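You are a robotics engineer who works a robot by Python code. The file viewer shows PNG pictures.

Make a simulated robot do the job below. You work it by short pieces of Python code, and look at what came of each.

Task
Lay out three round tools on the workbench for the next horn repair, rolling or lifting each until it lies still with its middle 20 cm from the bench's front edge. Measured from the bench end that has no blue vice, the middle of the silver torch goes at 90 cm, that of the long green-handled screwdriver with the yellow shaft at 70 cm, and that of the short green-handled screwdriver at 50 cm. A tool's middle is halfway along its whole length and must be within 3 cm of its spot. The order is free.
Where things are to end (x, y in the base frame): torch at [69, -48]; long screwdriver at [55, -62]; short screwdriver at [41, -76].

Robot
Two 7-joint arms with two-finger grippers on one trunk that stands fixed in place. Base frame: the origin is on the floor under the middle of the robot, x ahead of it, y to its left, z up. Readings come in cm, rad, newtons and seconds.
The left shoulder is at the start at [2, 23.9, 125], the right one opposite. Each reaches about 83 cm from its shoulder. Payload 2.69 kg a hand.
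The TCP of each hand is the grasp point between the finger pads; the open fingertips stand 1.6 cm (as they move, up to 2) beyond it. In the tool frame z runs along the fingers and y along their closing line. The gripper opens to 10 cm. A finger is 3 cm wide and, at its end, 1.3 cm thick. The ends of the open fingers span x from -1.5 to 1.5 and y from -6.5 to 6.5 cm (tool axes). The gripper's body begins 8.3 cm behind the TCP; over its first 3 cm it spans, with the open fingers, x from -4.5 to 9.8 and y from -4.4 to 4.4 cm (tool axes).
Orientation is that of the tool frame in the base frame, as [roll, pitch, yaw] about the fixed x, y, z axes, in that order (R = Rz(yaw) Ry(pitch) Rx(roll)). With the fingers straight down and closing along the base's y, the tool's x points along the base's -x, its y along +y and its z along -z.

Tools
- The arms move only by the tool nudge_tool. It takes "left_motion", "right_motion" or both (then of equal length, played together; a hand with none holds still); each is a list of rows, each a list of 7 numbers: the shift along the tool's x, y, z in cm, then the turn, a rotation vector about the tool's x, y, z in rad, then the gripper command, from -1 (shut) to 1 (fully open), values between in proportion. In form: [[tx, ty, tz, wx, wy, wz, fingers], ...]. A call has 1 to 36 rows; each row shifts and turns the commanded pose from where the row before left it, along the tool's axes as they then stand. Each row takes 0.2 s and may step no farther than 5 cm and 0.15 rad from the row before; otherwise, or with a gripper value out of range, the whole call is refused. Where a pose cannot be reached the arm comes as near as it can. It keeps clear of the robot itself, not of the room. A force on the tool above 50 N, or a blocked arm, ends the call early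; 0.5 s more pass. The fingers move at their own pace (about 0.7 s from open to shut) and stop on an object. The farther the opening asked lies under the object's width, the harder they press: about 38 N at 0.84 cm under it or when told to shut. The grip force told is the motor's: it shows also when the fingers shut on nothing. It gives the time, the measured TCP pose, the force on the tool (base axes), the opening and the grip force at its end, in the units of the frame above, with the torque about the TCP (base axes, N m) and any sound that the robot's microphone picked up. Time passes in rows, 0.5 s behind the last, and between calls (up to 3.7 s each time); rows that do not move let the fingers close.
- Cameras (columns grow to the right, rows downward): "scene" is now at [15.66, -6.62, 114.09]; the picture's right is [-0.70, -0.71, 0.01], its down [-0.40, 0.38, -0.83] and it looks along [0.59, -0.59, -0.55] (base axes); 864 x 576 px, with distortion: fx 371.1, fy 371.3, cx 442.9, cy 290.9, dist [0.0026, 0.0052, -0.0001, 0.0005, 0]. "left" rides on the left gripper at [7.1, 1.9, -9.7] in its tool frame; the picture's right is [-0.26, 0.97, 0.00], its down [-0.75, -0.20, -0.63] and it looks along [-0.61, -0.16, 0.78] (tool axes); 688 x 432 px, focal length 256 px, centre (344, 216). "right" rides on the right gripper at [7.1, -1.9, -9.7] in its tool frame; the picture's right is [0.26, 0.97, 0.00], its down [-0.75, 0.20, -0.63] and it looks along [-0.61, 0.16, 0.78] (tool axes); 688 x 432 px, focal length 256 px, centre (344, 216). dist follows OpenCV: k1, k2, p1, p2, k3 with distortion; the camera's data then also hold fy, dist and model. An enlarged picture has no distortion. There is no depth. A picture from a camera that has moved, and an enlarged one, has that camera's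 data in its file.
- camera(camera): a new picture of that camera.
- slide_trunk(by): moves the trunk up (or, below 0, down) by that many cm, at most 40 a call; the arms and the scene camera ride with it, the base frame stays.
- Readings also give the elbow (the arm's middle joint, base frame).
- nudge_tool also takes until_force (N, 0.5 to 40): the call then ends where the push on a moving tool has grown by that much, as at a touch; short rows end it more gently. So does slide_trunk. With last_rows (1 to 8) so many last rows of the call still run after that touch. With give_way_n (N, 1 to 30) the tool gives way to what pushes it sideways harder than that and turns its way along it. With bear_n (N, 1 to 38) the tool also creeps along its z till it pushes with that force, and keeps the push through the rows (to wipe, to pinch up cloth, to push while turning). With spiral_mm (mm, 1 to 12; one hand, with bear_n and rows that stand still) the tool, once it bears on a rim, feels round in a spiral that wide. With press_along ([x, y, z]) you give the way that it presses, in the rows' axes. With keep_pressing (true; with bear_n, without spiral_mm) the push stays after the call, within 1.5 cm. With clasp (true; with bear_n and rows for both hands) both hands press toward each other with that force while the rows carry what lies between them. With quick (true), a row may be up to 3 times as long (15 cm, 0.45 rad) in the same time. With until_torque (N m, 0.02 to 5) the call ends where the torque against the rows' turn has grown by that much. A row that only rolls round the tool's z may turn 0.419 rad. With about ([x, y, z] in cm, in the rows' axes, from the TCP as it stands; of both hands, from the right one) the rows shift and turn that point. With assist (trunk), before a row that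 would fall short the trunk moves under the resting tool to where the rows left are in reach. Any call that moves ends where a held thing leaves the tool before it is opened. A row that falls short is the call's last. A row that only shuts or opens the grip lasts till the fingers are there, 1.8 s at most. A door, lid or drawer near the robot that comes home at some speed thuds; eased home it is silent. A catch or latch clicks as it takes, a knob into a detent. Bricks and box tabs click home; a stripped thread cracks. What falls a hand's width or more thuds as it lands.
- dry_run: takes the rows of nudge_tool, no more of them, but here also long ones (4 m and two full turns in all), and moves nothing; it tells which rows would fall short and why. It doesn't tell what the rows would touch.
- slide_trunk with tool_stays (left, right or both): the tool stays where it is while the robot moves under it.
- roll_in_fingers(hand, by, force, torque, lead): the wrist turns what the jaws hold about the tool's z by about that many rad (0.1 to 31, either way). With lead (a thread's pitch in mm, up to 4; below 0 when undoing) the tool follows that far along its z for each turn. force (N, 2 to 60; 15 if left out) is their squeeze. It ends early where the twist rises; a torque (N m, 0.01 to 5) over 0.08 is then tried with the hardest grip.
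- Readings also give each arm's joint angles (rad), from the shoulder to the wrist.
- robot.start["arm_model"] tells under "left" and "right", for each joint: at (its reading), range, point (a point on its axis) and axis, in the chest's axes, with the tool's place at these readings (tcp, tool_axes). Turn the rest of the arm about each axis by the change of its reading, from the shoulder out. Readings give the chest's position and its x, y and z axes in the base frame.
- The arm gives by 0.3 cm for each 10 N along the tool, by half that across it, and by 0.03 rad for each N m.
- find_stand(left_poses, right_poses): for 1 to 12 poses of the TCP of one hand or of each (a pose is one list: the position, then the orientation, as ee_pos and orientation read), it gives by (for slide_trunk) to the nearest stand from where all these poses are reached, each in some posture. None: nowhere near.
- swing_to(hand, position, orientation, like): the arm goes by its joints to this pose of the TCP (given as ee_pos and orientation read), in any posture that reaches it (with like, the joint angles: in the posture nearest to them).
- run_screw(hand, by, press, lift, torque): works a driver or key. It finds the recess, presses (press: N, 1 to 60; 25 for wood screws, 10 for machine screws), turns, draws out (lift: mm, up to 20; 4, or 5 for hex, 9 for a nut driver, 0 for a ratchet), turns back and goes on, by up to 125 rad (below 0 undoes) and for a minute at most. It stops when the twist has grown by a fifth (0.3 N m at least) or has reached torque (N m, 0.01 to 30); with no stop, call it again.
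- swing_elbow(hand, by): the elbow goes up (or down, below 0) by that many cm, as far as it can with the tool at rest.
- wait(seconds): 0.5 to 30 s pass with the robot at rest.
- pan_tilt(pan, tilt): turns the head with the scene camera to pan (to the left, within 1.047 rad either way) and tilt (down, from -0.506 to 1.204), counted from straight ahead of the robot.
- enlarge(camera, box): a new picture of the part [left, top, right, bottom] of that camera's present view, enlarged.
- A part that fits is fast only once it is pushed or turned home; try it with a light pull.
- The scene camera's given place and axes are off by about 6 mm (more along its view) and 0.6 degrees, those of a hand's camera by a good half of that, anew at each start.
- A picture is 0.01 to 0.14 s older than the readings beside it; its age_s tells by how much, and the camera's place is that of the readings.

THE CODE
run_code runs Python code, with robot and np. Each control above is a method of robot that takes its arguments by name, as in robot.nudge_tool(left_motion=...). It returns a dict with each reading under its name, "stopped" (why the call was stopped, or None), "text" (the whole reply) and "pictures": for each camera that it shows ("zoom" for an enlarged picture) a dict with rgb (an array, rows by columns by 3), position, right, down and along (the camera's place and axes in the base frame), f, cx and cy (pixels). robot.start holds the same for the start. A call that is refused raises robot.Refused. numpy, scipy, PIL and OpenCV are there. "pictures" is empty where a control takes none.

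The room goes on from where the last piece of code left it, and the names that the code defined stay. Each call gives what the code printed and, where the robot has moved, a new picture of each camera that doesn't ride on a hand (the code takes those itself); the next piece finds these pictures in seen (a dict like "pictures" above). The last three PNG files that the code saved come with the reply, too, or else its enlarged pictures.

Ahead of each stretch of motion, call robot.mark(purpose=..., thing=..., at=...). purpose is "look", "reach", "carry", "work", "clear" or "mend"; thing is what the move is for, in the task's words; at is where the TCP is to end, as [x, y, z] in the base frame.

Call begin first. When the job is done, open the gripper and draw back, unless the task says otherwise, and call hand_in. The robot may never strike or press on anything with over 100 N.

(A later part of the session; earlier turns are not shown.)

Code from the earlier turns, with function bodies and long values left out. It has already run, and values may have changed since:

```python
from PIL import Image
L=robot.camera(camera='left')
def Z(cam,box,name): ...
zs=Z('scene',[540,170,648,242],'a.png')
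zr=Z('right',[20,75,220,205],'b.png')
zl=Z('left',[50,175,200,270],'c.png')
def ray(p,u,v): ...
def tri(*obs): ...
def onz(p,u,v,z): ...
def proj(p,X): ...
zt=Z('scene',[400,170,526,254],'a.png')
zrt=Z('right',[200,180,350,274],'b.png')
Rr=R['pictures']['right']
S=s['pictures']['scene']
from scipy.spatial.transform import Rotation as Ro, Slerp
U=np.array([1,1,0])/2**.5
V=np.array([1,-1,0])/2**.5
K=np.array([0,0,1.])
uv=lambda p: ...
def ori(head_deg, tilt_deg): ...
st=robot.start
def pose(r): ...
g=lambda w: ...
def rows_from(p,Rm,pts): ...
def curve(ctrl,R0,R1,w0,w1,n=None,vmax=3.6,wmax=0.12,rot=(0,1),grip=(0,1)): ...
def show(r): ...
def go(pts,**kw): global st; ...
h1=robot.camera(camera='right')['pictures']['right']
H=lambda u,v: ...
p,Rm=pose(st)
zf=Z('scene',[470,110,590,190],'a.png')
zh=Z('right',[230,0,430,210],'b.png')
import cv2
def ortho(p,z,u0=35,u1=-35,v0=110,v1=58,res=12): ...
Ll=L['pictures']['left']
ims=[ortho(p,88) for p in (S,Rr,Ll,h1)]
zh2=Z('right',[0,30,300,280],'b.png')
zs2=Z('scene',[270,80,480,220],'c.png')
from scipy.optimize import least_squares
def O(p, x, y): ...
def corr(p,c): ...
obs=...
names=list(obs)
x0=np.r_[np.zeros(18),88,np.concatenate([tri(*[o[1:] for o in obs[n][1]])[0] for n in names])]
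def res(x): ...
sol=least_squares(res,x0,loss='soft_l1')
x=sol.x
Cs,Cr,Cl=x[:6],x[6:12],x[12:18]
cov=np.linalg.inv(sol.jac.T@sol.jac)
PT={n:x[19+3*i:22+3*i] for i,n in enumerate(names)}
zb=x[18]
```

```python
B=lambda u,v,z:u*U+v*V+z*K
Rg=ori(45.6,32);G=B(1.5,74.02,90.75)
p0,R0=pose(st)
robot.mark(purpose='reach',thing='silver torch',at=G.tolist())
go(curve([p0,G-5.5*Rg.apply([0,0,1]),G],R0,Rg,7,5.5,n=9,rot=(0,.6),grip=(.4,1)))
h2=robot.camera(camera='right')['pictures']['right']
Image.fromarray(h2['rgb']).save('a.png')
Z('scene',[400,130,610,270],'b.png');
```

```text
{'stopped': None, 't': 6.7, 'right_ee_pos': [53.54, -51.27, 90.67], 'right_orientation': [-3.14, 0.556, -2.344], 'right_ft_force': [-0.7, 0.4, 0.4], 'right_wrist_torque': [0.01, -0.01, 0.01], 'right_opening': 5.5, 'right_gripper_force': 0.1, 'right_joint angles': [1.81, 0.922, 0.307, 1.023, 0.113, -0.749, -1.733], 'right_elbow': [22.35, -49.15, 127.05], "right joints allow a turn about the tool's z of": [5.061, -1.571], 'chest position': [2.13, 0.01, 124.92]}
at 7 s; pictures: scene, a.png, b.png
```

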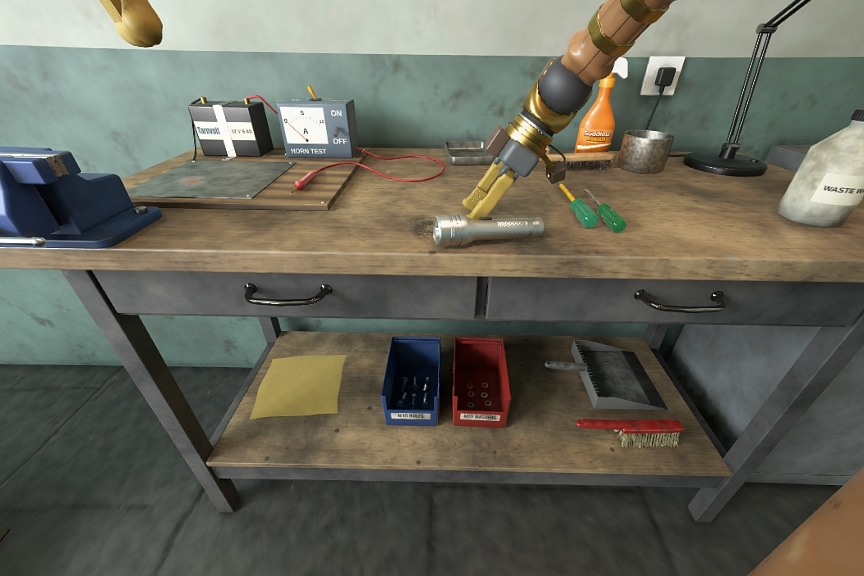

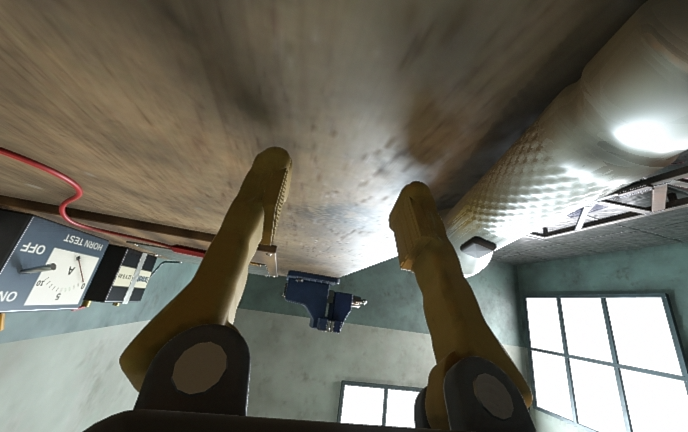

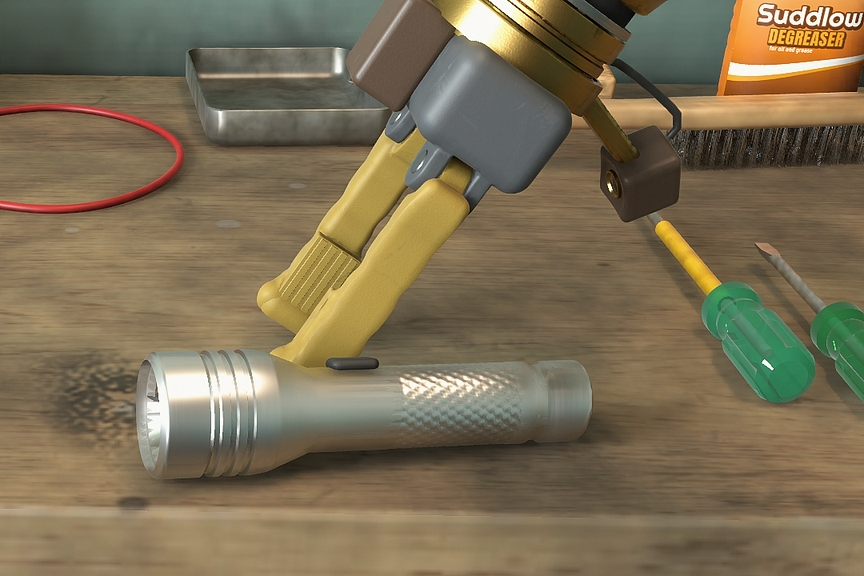

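```python
za=Z('scene',[420,185,558,277],'a.png')
r_=robot.camera(camera='right');h2b=r_['pictures']['right'];print(r_['text'])
print(np.abs(h2b['rgb'].astype(int)-h2['rgb']).mean())
Image.fromarray(h2b['rgb']).resize((1376,864),Image.LANCZOS).save('b.png')
zl2=Z('left',[40,150,200,250],'c.png')
```

```text
taken
10.774342565676141
at 7 s; pictures: a.png, b.png, c.png
```

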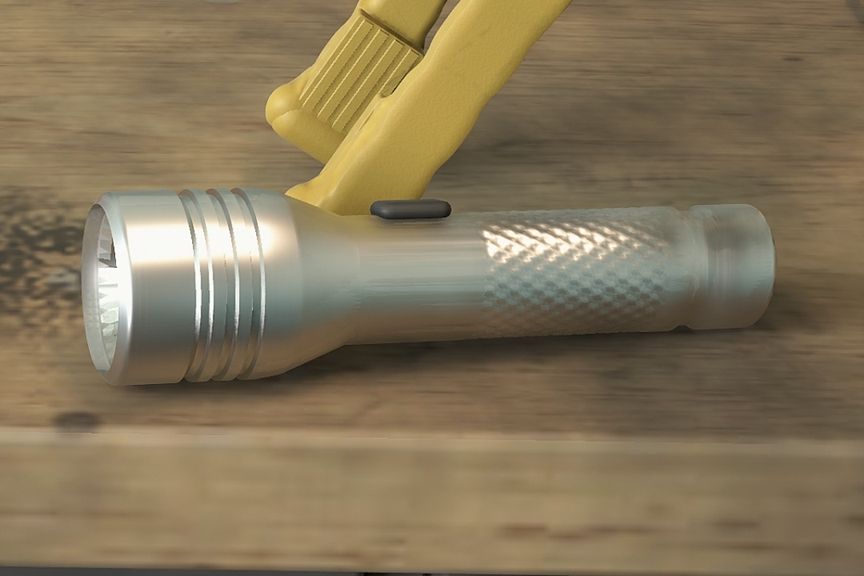

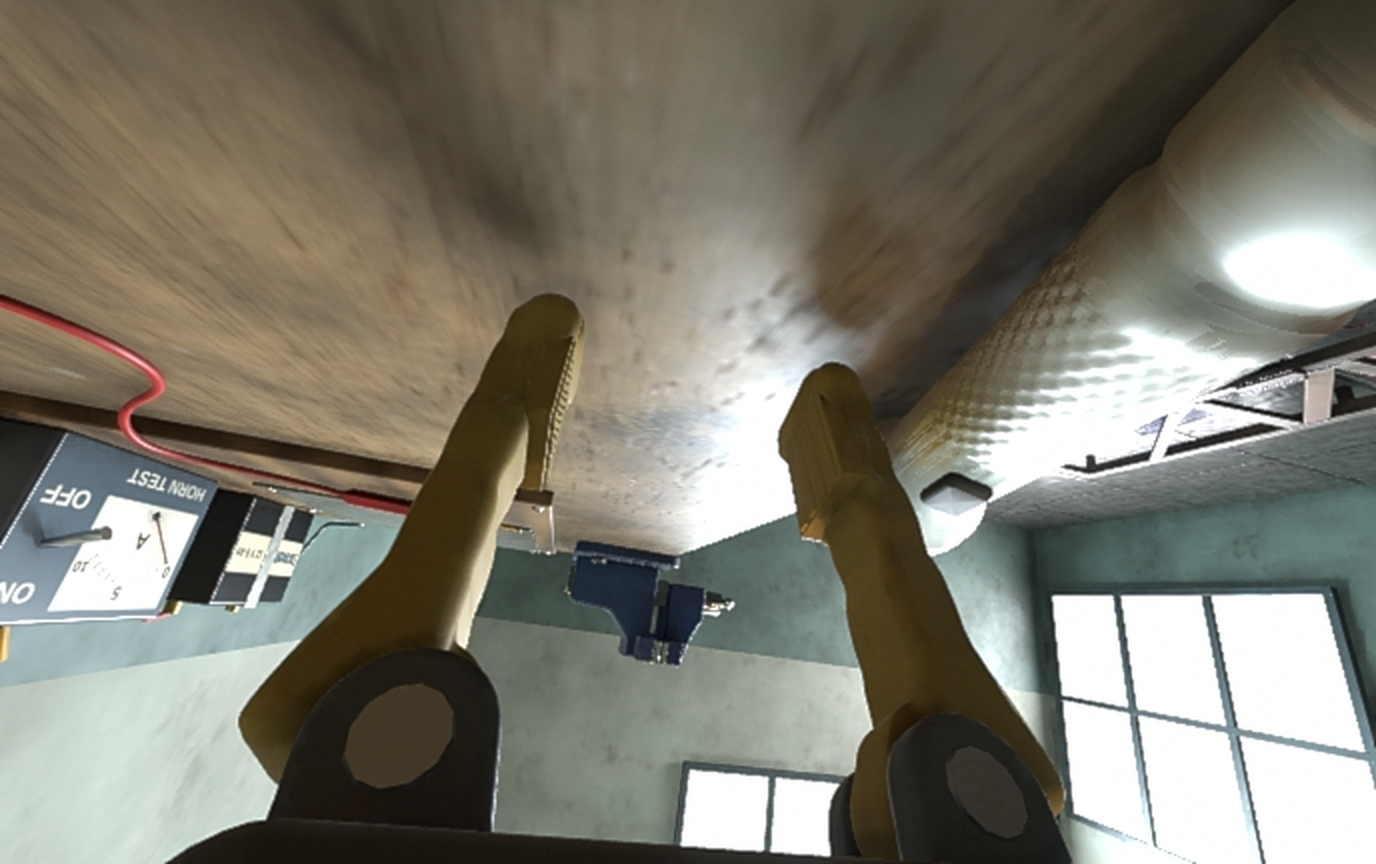

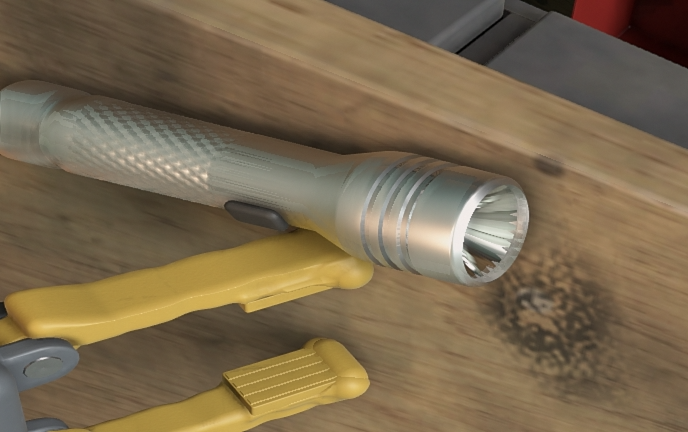

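```python
a,l,h=corr(za,Cs),corr(zl2,Cl),corr(h2b,Cr)
x_,e=tri((a,411,209),(l,257,215),(h,*H(955,492)));print('switch',uv(x_),e)
x_,e=tri((a,101,287),(l,493,232));print('head',uv(x_),e)
hd=onz(a,101,287,zb+2.3);tl=onz(a,768,265,zb+1.55)
print('head',uv(hd),uv(onz(l,493,232,zb+2.3)),'tail',uv(tl),np.linalg.norm(hd-tl))
print('barrel',uv(onz(a,490,275,zb+1.85)),uv(onz(a,670,268,zb+1.65)),uv(onz(l,210,165,zb+1.85)),uv(onz(l,50,128,zb+1.65)))
print(np.degrees(np.arctan2(*(hd-tl)[1::-1])))
# fit a cylinder to barrel silhouettes
sil=[(a,490,212),(a,660,206),(a,490,339),(a,660,331),(a,370,344),(l,90,96),(l,220,126),(l,80,171),(l,210,205),(l,300,146),(h,*H(1100,207)),(h,*H(1000,315)),(h,*H(930,392)),(h,*H(1250,370)),(h,*H(1100,448))]
def rs(y):
    A=B(-6,y[0],y[1]);C=B(2,y[2],y[1]+0.4);d=(C-A)/np.linalg.norm(C-A);r=[]
    for p,u,v in sil:
        o,w=ray(p,u,v);n=np.cross(w,d);r.append(abs((o-A)@n)/np.linalg.norm(n)-y[3])
    return r
y=least_squares(rs,[69,90,68,1.45]);print(y.x,y.fun, 45+np.degrees(np.arctan2(y.x[0]-y.x[2],8)))
print(uv(pose(st)[0]))
```

```text
switch [ 0.47 67.73 91.57] [0.03, 0.12, 0.15]
head [ 7.7  65.47 90.57] [0.06, 0.06]
head [ 7.74 65.49 90.52] [ 7.62 65.59 90.52] tail [-8.46 68.87 89.77] 16.56709389120494
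barrel [-1.48 67.42 90.07] [-5.96 68.4  89.87] [-1.92 67.88 90.07] [-6.99 69.11 89.87]
56.80922946009246
[68.815 89.762 66.856  1.451] [-0.021 -0.035  0.116  0.136  0.087 -0.129 -0.084 -0.049  0.089 -0.112
  0.01  -0.013 -0.064 -0.002  0.072] 58.757830017039126
[ 1.61 74.11 90.67]
at 7 s; pictures: none, as the robot has not moved
```

```python
Rg=ori(58.3,32);G=B(-2.5,67.93,90.75)
p0,R0=pose(st)
pre=G+6.2*K
robot.mark(purpose='mend',thing='silver torch',at=G.tolist())
pts=curve([p0,p0+6.5*K,p0+7*K,pre],R0,Rg,5.5,7,n=9,rot=(.35,1),grip=(.5,1))
print(robot.dry_run(right_motion=rows_from(p0,R0,pts+[(G,Rg,7)]))['text'])
for q in pts: print(uv(q[0]),round(q[2],1))
go(pts)
h3=robot.camera(camera='right')['pictures']['right']
Image.fromarray(h3['rgb']).resize((1376,864),Image.LANCZOS).save('a.png')
za=Z('scene',[420,185,558,277],'b.png')
```

```text
every row is in reach
[ 1.61 74.11 91.05] 5.5
[ 1.6  74.11 92.16] 5.5
[ 1.57 74.06 93.84] 5.5
[ 1.35 73.73 95.87] 5.5
[ 0.39 72.29 97.08] 5.8
[-0.75 70.57 97.19] 6.2
[-1.68 69.16 97.08] 6.6
[-2.29 68.25 96.99] 6.9
[-2.5  67.93 96.95] 7.0
{'stopped': None, 't': 8.9, 'right_ee_pos': [46.19, -49.74, 96.97], 'right_orientation': [-3.134, 0.561, -2.126], 'right_ft_force': [-0.1, -0.2, 0.9], 'right_wrist_torque': [-0.02, -0.04, -0.01], 'right_opening': 6.97, 'right_gripper_force': 0.0, 'right_joint angles': [2.302, 1.045, 0.0, 1.391, -0.099, -0.775, -1.796], 'right_elbow': [16.03, -51.72, 133.65], "right joints allow a turn about the tool's z of": [5.411, -1.571], 'chest position': [2.31, -0.12, 125.1]}
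at 9 s; pictures: scene, a.png, b.png
```

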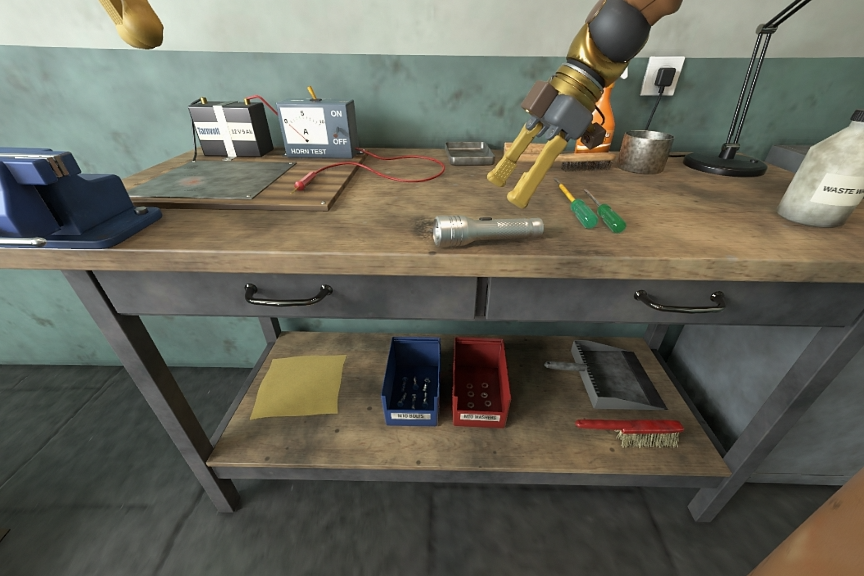

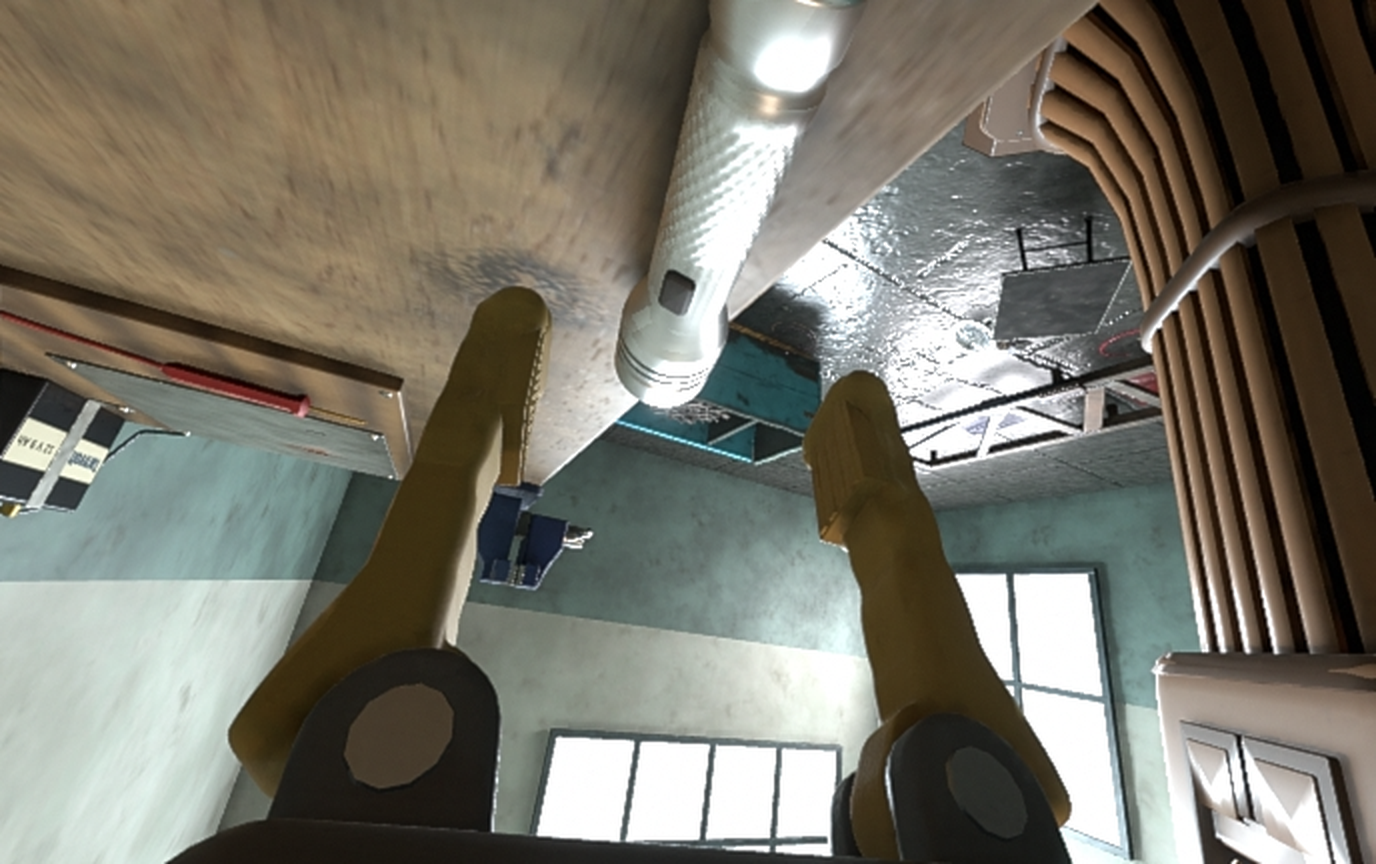

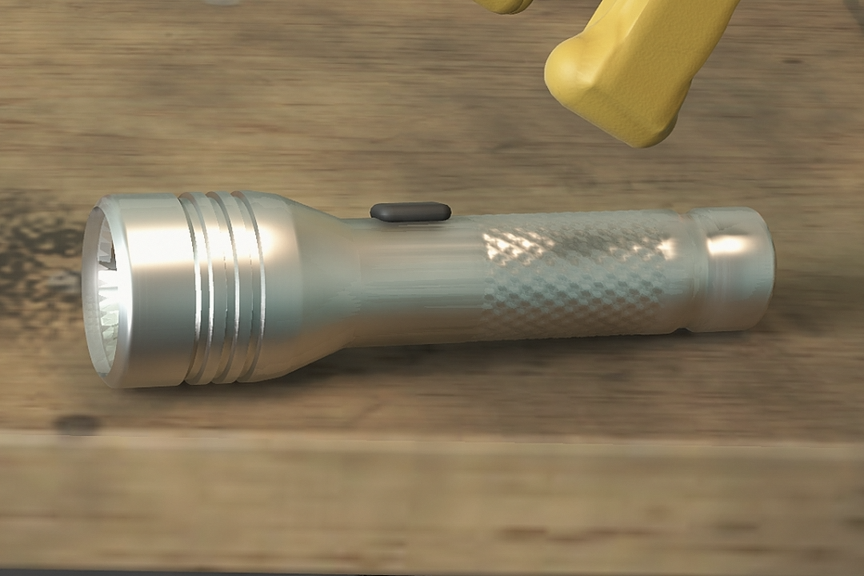

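```python
h=corr(h3,Cr)
for q in [(745,150),(700,270)]:
    X=onz(h,*H(*q),90.0);print(uv(X),Rg.inv().apply(X-G))
o,d=ray(corr(S,Cs),552.4,184);print('camera corner at last grasp',[uv(o+d*(vv-o@V)/(d@V)) for vv in(74.3,77)])
p0,R0=pose(st)
robot.mark(purpose='reach',thing='silver torch',at=G.tolist())
go(curve([p0,G],R0,Rg,7,5.5,n=6,grip=(.5,1)))
h4=robot.camera(camera='right')['pictures']['right']
Image.fromarray(h4['rgb']).save('a.png')
za=Z('scene',[420,140,630,280],'b.png')
```

```text
[-4.33 68.06 90.  ] [ 1.937  0.296 -0.326]
[ 0.61 66.84 90.  ] [-2.381  0.35   2.372]
camera corner at last grasp [array([-10.35,  74.3 ,  94.74]), array([-11.14,  77.  ,  93.89])]
{'stopped': None, 't': 11.2, 'right_ee_pos': [46.09, -49.78, 90.65], 'right_orientation': [3.131, 0.559, -2.127], 'right_ft_force': [-0.4, 0.5, -0.8], 'right_wrist_torque': [-0.01, 0.03, -0.01], 'right_opening': 5.43, 'right_gripper_force': 0.1, 'right_joint angles': [1.998, 1.054, 0.188, 1.274, -0.031, -0.754, -1.899], 'right_elbow': [18.06, -51.66, 129.05], "right joints allow a turn about the tool's z of": [5.411, -1.396], 'chest position': [2.31, -0.13, 125.1]}
at 11 s; pictures: scene, a.png, b.png
```

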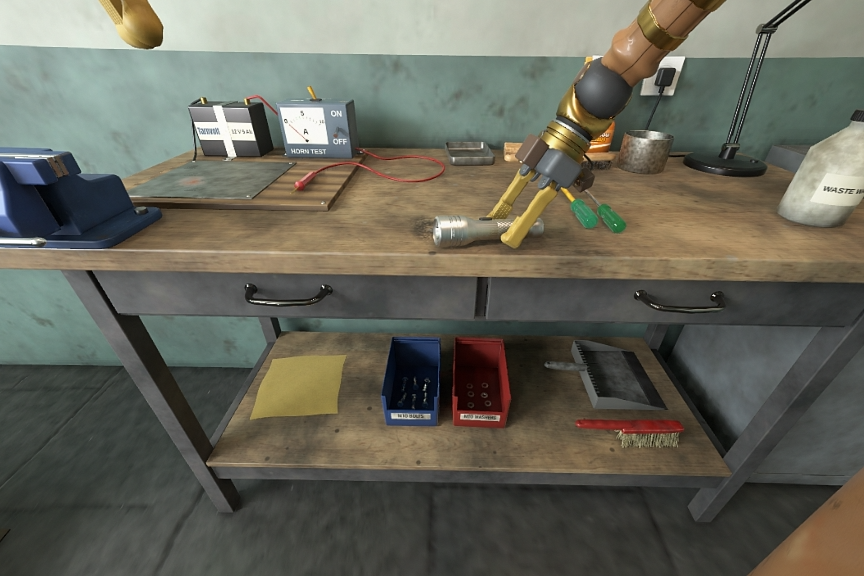

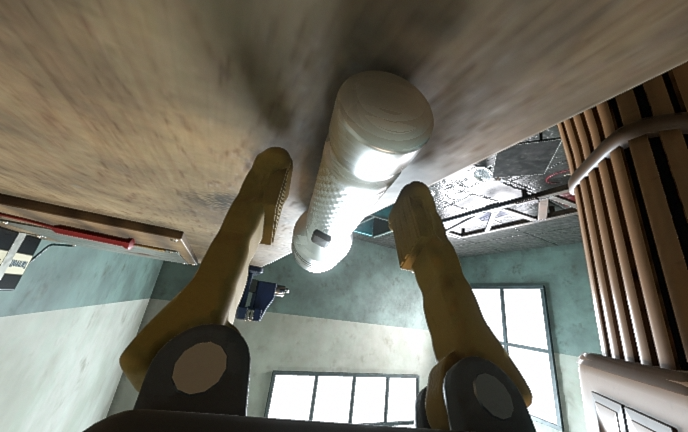

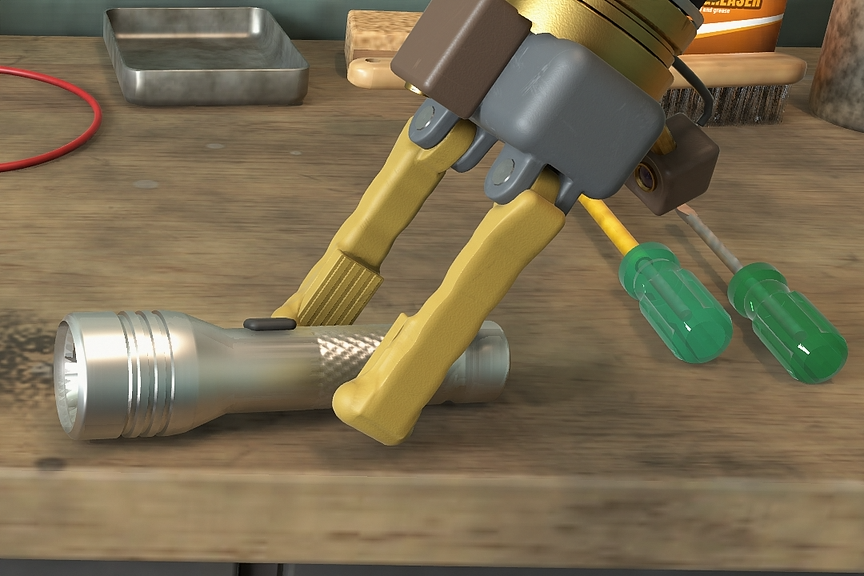

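```python
st=robot.nudge_tool(right_motion=[[0,0.15,0,0,0,0,g(4.2)],[0,0.1,0,0,0,0,g(3.2)],[0,0,0,0,0,0,g(1.5)],[0,0,0,0,0,0,g(1.5)]]);show(st)
h4=robot.camera(camera='right')['pictures']['right']
Image.fromarray(h4['rgb']).save('a.png')
za=Z('scene',[420,140,630,280],'b.png')
pg,Rgm=pose(st)
```

```text
{'stopped': None, 't': 13.0, 'right_ee_pos': [45.92, -49.71, 90.8], 'right_orientation': [3.135, 0.553, -2.125], 'right_ft_force': [-0.1, 0.7, 0.1], 'right_mean force': [-0.32, -0.16, -0.26], 'right_wrist_torque': [0.03, 0.0, 0.01], 'right_opening': 3.01, 'right_gripper_force': 38.1, 'right_joint angles': [2.012, 1.054, 0.178, 1.29, -0.04, -0.742, -1.895], 'right_elbow': [17.92, -51.86, 129.37], "right joints allow a turn about the tool's z of": [5.411, -1.396], 'chest position': [2.32, -0.13, 125.1]}
at 13 s; pictures: scene, a.png, b.png
```

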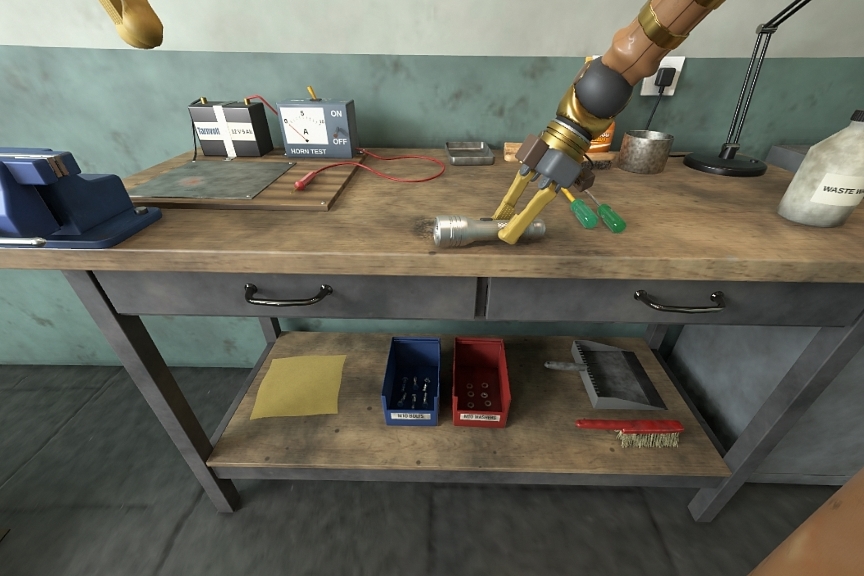

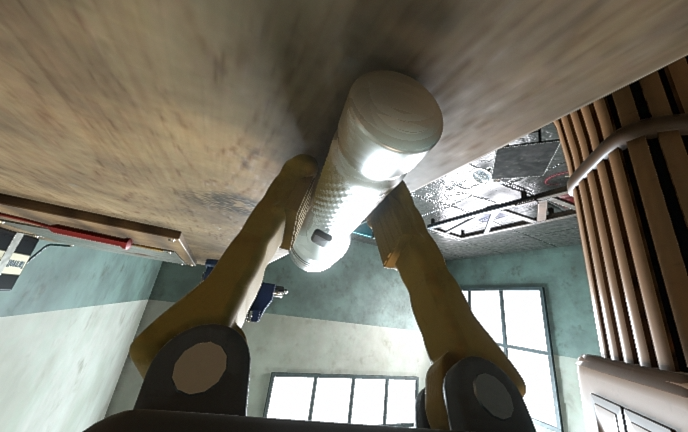

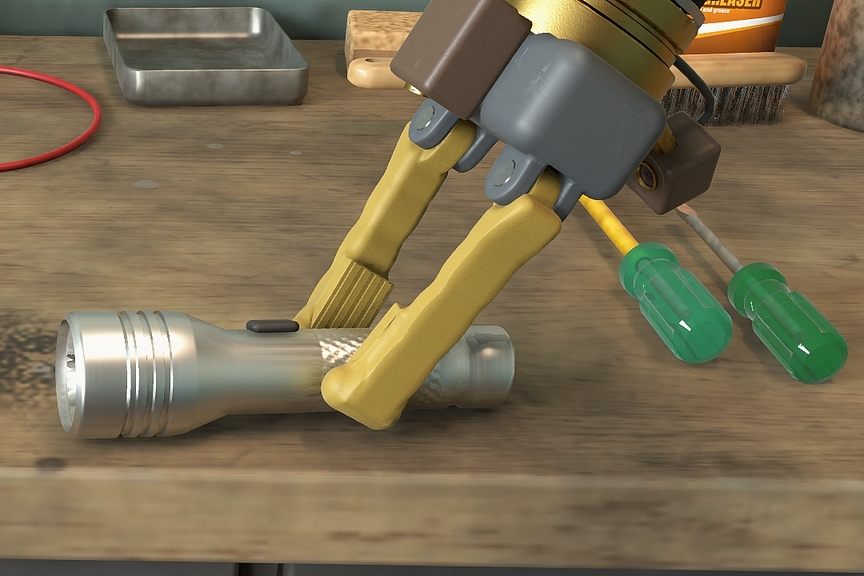

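```python
p0,R0=pose(st)
Rp=ori(-45,31.8);P=B(14.85,80.55,90.8)
pts=curve([p0,p0+7*K,P+7*K,P+1.2*K],R0,Rp,1.5,1.5,wmax=0.14,rot=(.05,.95))
dr=robot.dry_run(right_motion=rows_from(p0,R0,pts+[(P-0.5*K,Rp,1.5)]))['text'];print(len(pts),dr)
if 'every row is in reach' in dr:
    robot.mark(purpose='carry',thing='silver torch',at=P.tolist())
    go(pts)
    h5=robot.camera(camera='right')['pictures']['right']
    Image.fromarray(h5['rgb']).save('a.png')
    za=Z('scene',[300,110,510,250],'b.png')
```

```text
23 every row is in reach
{'stopped': None, 't': 18.1, 'right_ee_pos': [67.46, -46.42, 92.06], 'right_orientation': [-3.141, 0.55, 2.352], 'right_ft_force': [-0.6, 1.1, -3.6], 'right_wrist_torque': [0.04, 0.06, 0.0], 'right_opening': 3.01, 'right_gripper_force': 38.6, 'right_joint angles': [1.59, -0.003, -0.77, 0.773, 0.723, -0.513, 0.351], 'right_elbow': [34.32, -25.71, 123.47], "right joints allow a turn about the tool's z of": [2.618, -3.84], 'chest position': [2.35, -0.14, 125.1]}
at 18 s; pictures: scene, a.png, b.png
```

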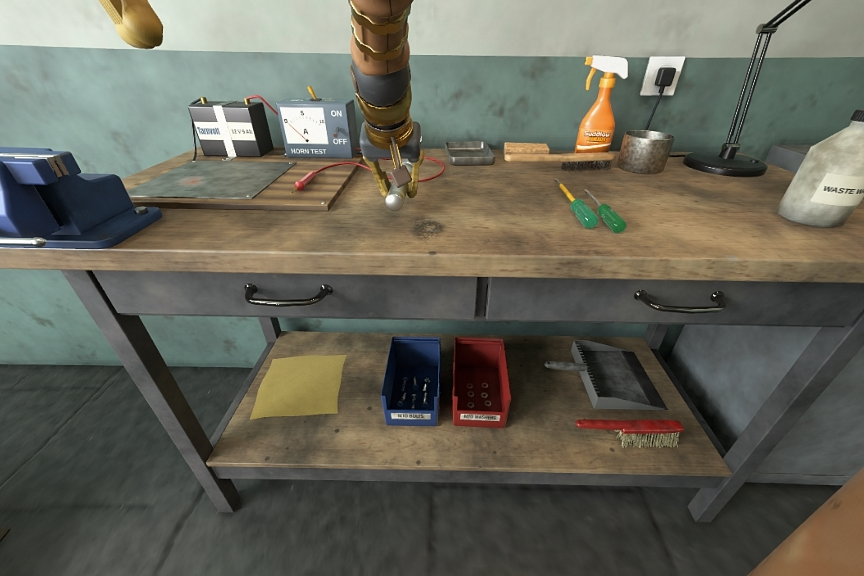

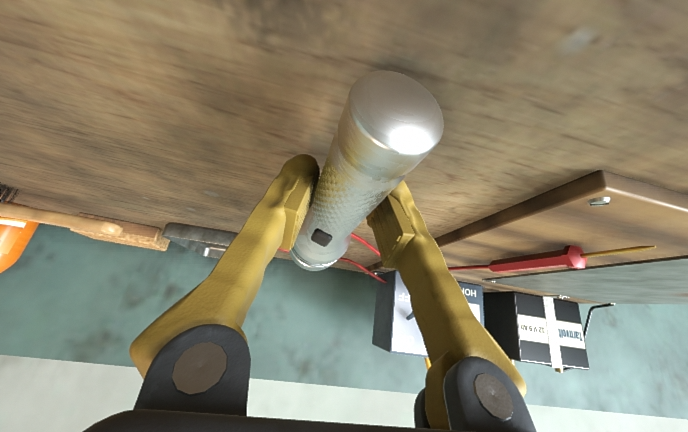

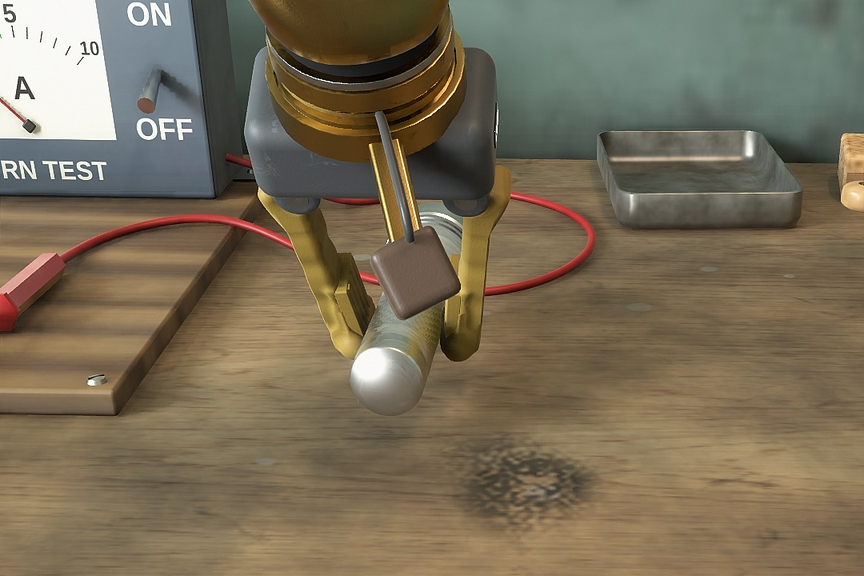

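```python
p0,R0=pose(st)
go([(p0-K*d,R0,1.5) for d in (0.4,0.75,1.0,1.15,1.3,1.45,1.6,1.75,1.9)],until_force=3.0)
```

```text
{'stopped': "stopped in row 9 (right hand): the force on the tool changed by as much as was asked; the commanded pose now lies on the row's line, as far along as the tool got", 't': 20.5, 'right_ee_pos': [67.64, -46.06, 90.67], 'right_orientation': [3.134, 0.565, 2.354], 'right_ft_force': [-0.5, -0.2, -1.0], 'right_wrist_torque': [0.07, 0.04, -0.01], 'right_opening': 3.01, 'right_gripper_force': 38.0, 'right_joint angles': [1.557, 0.002, -0.766, 0.749, 0.721, -0.483, 0.367], 'right_elbow': [34.16, -25.8, 122.64], "right joints allow a turn about the tool's z of": [2.618, -3.84], 'chest position': [2.33, -0.14, 125.1]}
  > stopped in row 9 (right hand): the force on the tool changed by as much as was asked; the commanded pose now lies on the row's line, as far along as the tool got
at 20 s; pictures: scene
```

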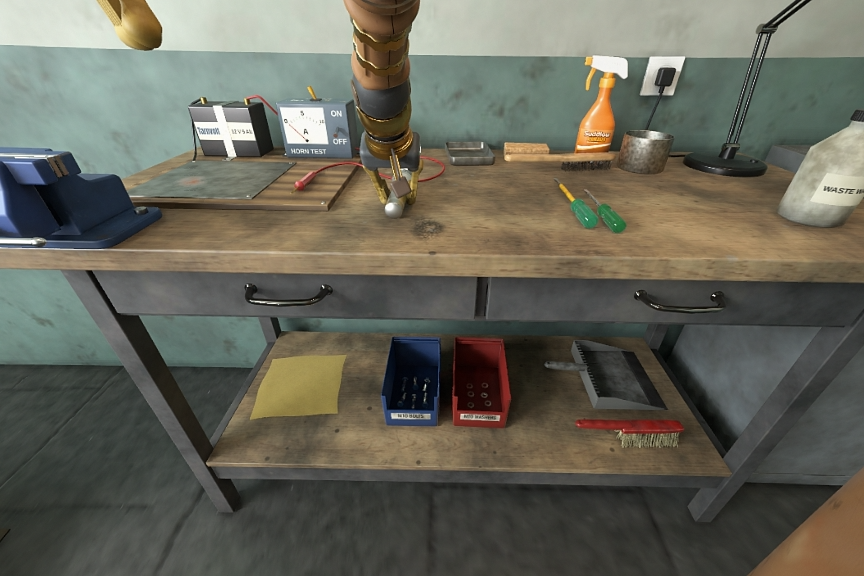

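```python
p0,R0=pose(st)
robot.mark(purpose='clear',thing='silver torch',at=(p0+7*K).tolist())
go([(p0,R0,w) for w in (2.6,3.0,3.4,3.9,4.6)])
h6=robot.camera(camera='right')['pictures']['right']
Image.fromarray(h6['rgb']).save('a.png')
za=Z('scene',[300,110,510,250],'b.png')
zs3=Z('scene',[540,170,648,242],'c.png')
```

```text
{'stopped': None, 't': 22.1, 'right_ee_pos': [67.69, -46.09, 90.63], 'right_orientation': [3.132, 0.566, 2.355], 'right_ft_force': [-0.1, 0.1, -0.2], 'right_mean force': [0.08, 0.1, -0.35], 'right_wrist_torque': [-0.01, -0.03, -0.02], 'right_opening': 4.52, 'right_gripper_force': 0.0, 'right_joint angles': [1.555, 0.003, -0.764, 0.744, 0.719, -0.483, 0.367], 'right_elbow': [33.91, -26.14, 122.52], "right joints allow a turn about the tool's z of": [2.618, -3.84], 'chest position': [2.33, -0.13, 125.1]}
at 22 s; pictures: scene, a.png, b.png, c.png
```

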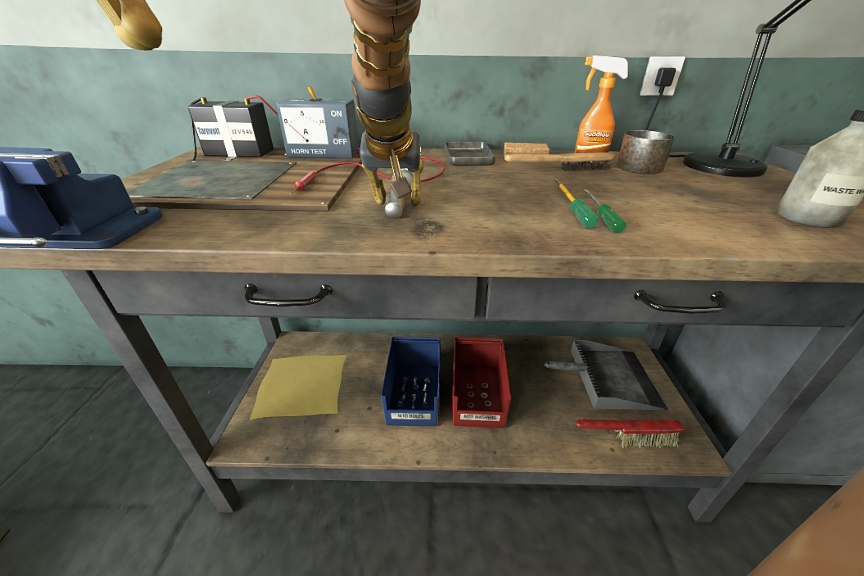

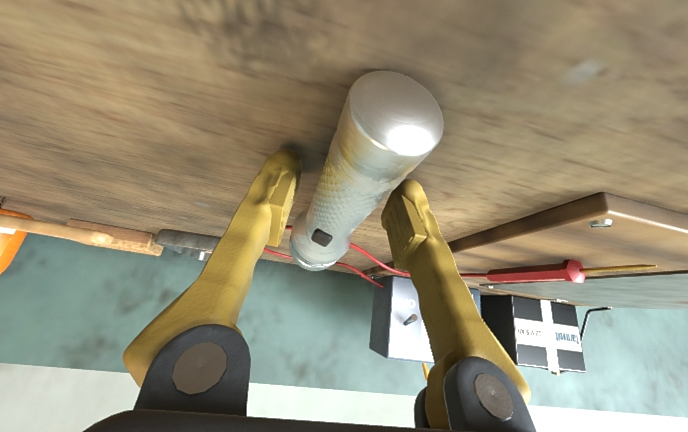

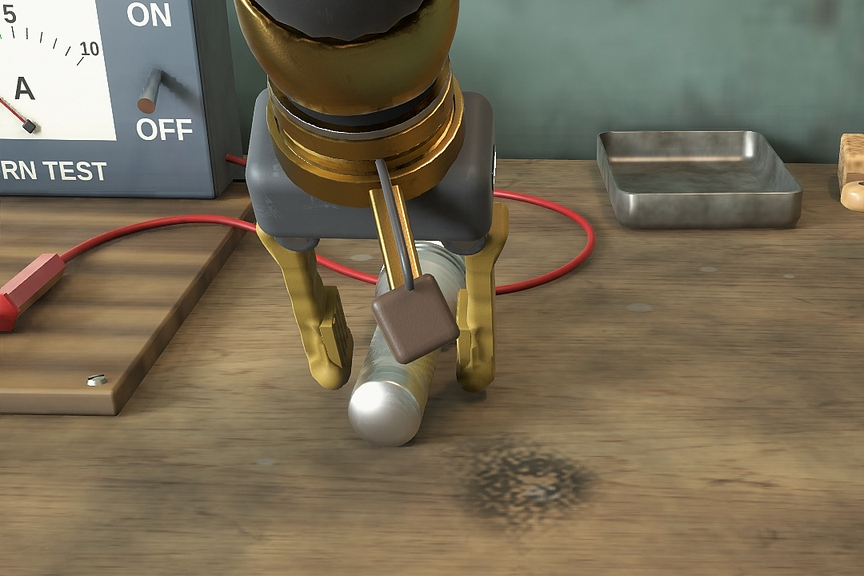

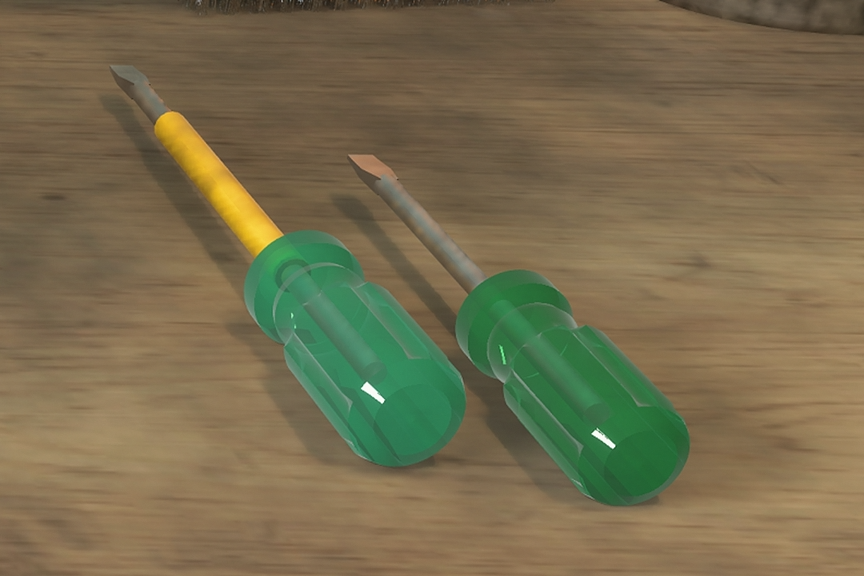

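```python
zrc=corr(zr,Cr)
for n,q in dict(l_collar_front=(296,271),l_collar_a=(283,238),l_collar_b=(335,281),l_side_a=(355,174),l_side_b=(412,229),l_butt=(438,160),l_tip=(120,411),
  s_collar_front=(226,170),s_collar_a=(211,135),s_collar_b=(268,180),s_side_a=(285,65),s_side_b=(345,121),s_butt=(367,48),s_tip=(106,277),y_a=(230,311),y_b=(246,329)).items():
    print(n,uv(onz(zrc,*q,89.4)))
p1=np.array([48.67,-53.56,99.35]);R1=Ro.from_euler('xyz',[3.137,0.562,-2.368])
def tool_plane(p,u,v,P_,R_,ax,val):
    o,d=ray(p,u,v);o=R_.inv().apply(o-P_);d=R_.inv().apply(d);return (o+d*(val-o[ax])/d[ax]).round(2)
for q in [(326,172),(400,228),(305,343),(240,292),(200,320),(260,370)]: print(tool_plane(corr(zf,Cs),*q,p1,R1,1,-3.56))
zp=Z('right',[240,130,460,290],'a.png');print({k:v for k,v in zp.items() if k!='rgb'})
```

```text
l_collar_front [-16.97  80.91  89.4 ]
l_collar_a [-18.14  79.87  89.4 ]
l_collar_b [-15.82  79.9   89.4 ]
l_side_a [-18.24  74.55  89.4 ]
l_side_b [-15.59  74.72  89.4 ]
l_butt [-16.88  71.1   89.4 ]
l_tip [-17.03  95.78  89.4 ]
s_collar_front [-20.98  78.93  89.4 ]
s_collar_a [-22.05  78.    89.4 ]
s_collar_b [-19.89  77.87  89.4 ]
s_side_a [-22.07  72.85  89.4 ]
s_side_b [-19.69  72.88  89.4 ]
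s_butt [-20.86  69.61  89.4 ]
s_tip [-21.03  88.4   89.4 ]
y_a [-17.35  85.44  89.4 ]
y_b [-16.46  85.76  89.4 ]
[-0.91 -3.56 -2.24]
[ 1.09 -3.56 -2.23]
[ 0.9  -3.56  0.71]
[-0.93 -3.56  0.63]
[-1.29 -3.56  1.56]
[ 0.44 -3.56  1.69]
{'position': array([ 58.31, -39.82,  95.16]), 'right': array([ 0.527,  0.84 , -0.131]), 'down': array([ 0.346, -0.071,  0.935]), 'along': array([ 0.776, -0.538, -0.329]), 'f': 690.4, 'cx': 327.8, 'cy': 232.2, 'age_s': 0.015}
at 22 s; pictures: a.png
```

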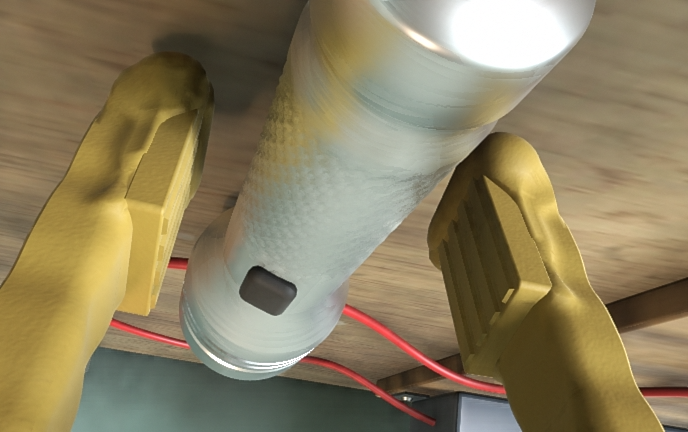

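```python
p0,R0=pose(st)
Rg=ori(-45.3,11);G=B(-16.95,83.1,90.5);pre=G+5.5*K
pts=curve([p0,p0+11*K-1.5*V,p0+12*K-2*V,pre+6*K-1*V,pre],R0,Rg,4.6,2.9,vmax=4.0,rot=(.15,.95),grip=(.35,.9))
for q in pts[:8]: print(uv(q[0]),round(q[2],1))
dr=robot.dry_run(right_motion=rows_from(p0,R0,pts+[(G,Rg,2.9),(B(-10,83,95),Rg,0),(B(-4.95,82.5,90.2),Rg,0)]))['text'];print(len(pts),dr)
if 'every row is in reach' in dr:
    robot.mark(purpose='reach',thing='long green-handled screwdriver',at=G.tolist())
    go(pts)
    h7=robot.camera(camera='right')['pictures']['right']
    Image.fromarray(h7['rgb']).resize((1376,864),Image.LANCZOS).save('a.png')
    za=Z('scene',[330,150,468,242],'b.png')
```

```text
[15.27 80.41 90.98] 4.6
[15.27 80.27 92.01] 4.6
[15.22 80.03 93.68] 4.6
[14.9  79.74 95.92] 4.6
[13.62 79.49 98.37] 4.6
[ 10.9   79.49 100.05] 4.6
[  7.47  79.71 100.84] 4.6
[  3.77  80.04 101.12] 4.3
17 right hand would fall short: row 20 (row 20: the arm is stretched; short by 1.9 cm and 0.0 rad; the last pose is in reach with the trunk moved by -5.0 cm; with assist the robot looks for a place from which the rows are in reach)
at 22 s; pictures: scene
```

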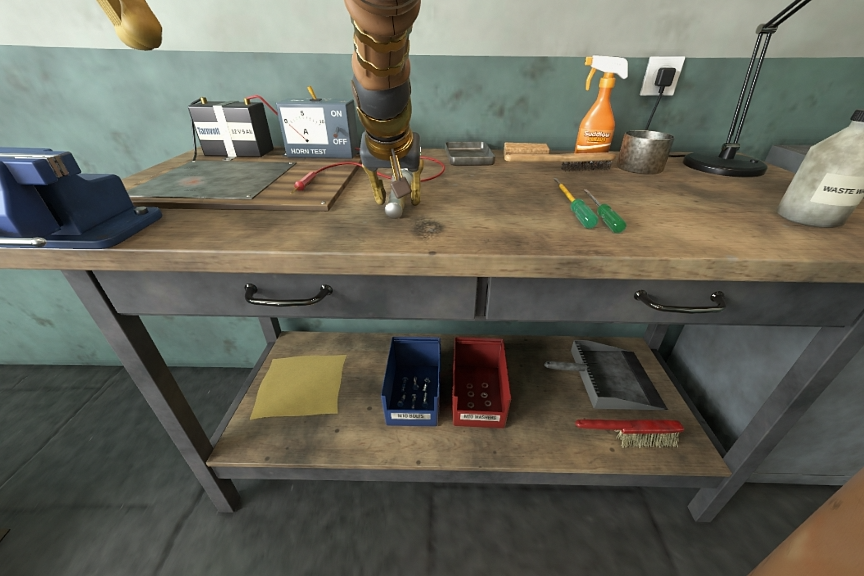

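```python
Rg=ori(-45.3,19.5);G=B(-16.95,83.1,90.55);pre=G+5.5*K
pts=curve([p0,p0+11*K-1.5*V,p0+12*K-2*V,pre+6*K-1*V,pre],R0,Rg,4.6,2.9,vmax=4.0,rot=(.15,.95),grip=(.35,.9))
dr=robot.dry_run(right_motion=rows_from(p0,R0,pts+[(G,Rg,2.9),(B(-10,83,95),Rg,0),(B(-4.95,82.7,90.0),Rg,0)]))['text'];print(len(pts),dr)
if 'every row is in reach' in dr:
    robot.mark(purpose='reach',thing='long green-handled screwdriver',at=G.tolist())
    go(pts)
    h7=robot.camera(camera='right')['pictures']['right']
    Image.fromarray(h7['rgb']).resize((1376,864),Image.LANCZOS).save('a.png')
    za=Z('scene',[330,150,468,242],'b.png')
```

```text
17 every row is in reach
{'stopped': None, 't': 26.0, 'right_ee_pos': [46.65, -70.97, 96.2], 'right_orientation': [3.141, 0.34, 2.352], 'right_ft_force': [-0.7, -0.1, -0.2], 'right_wrist_torque': [0.02, -0.01, 0.03], 'right_opening': 2.89, 'right_gripper_force': 0.1, 'right_joint angles': [1.936, 0.639, -0.59, 0.988, 0.614, -0.609, -0.386], 'right_elbow': [25.98, -44.47, 131.54], "right joints allow a turn about the tool's z of": [3.491, -3.316], 'chest position': [2.32, -0.13, 125.06]}
at 26 s; pictures: scene, a.png, b.png
```

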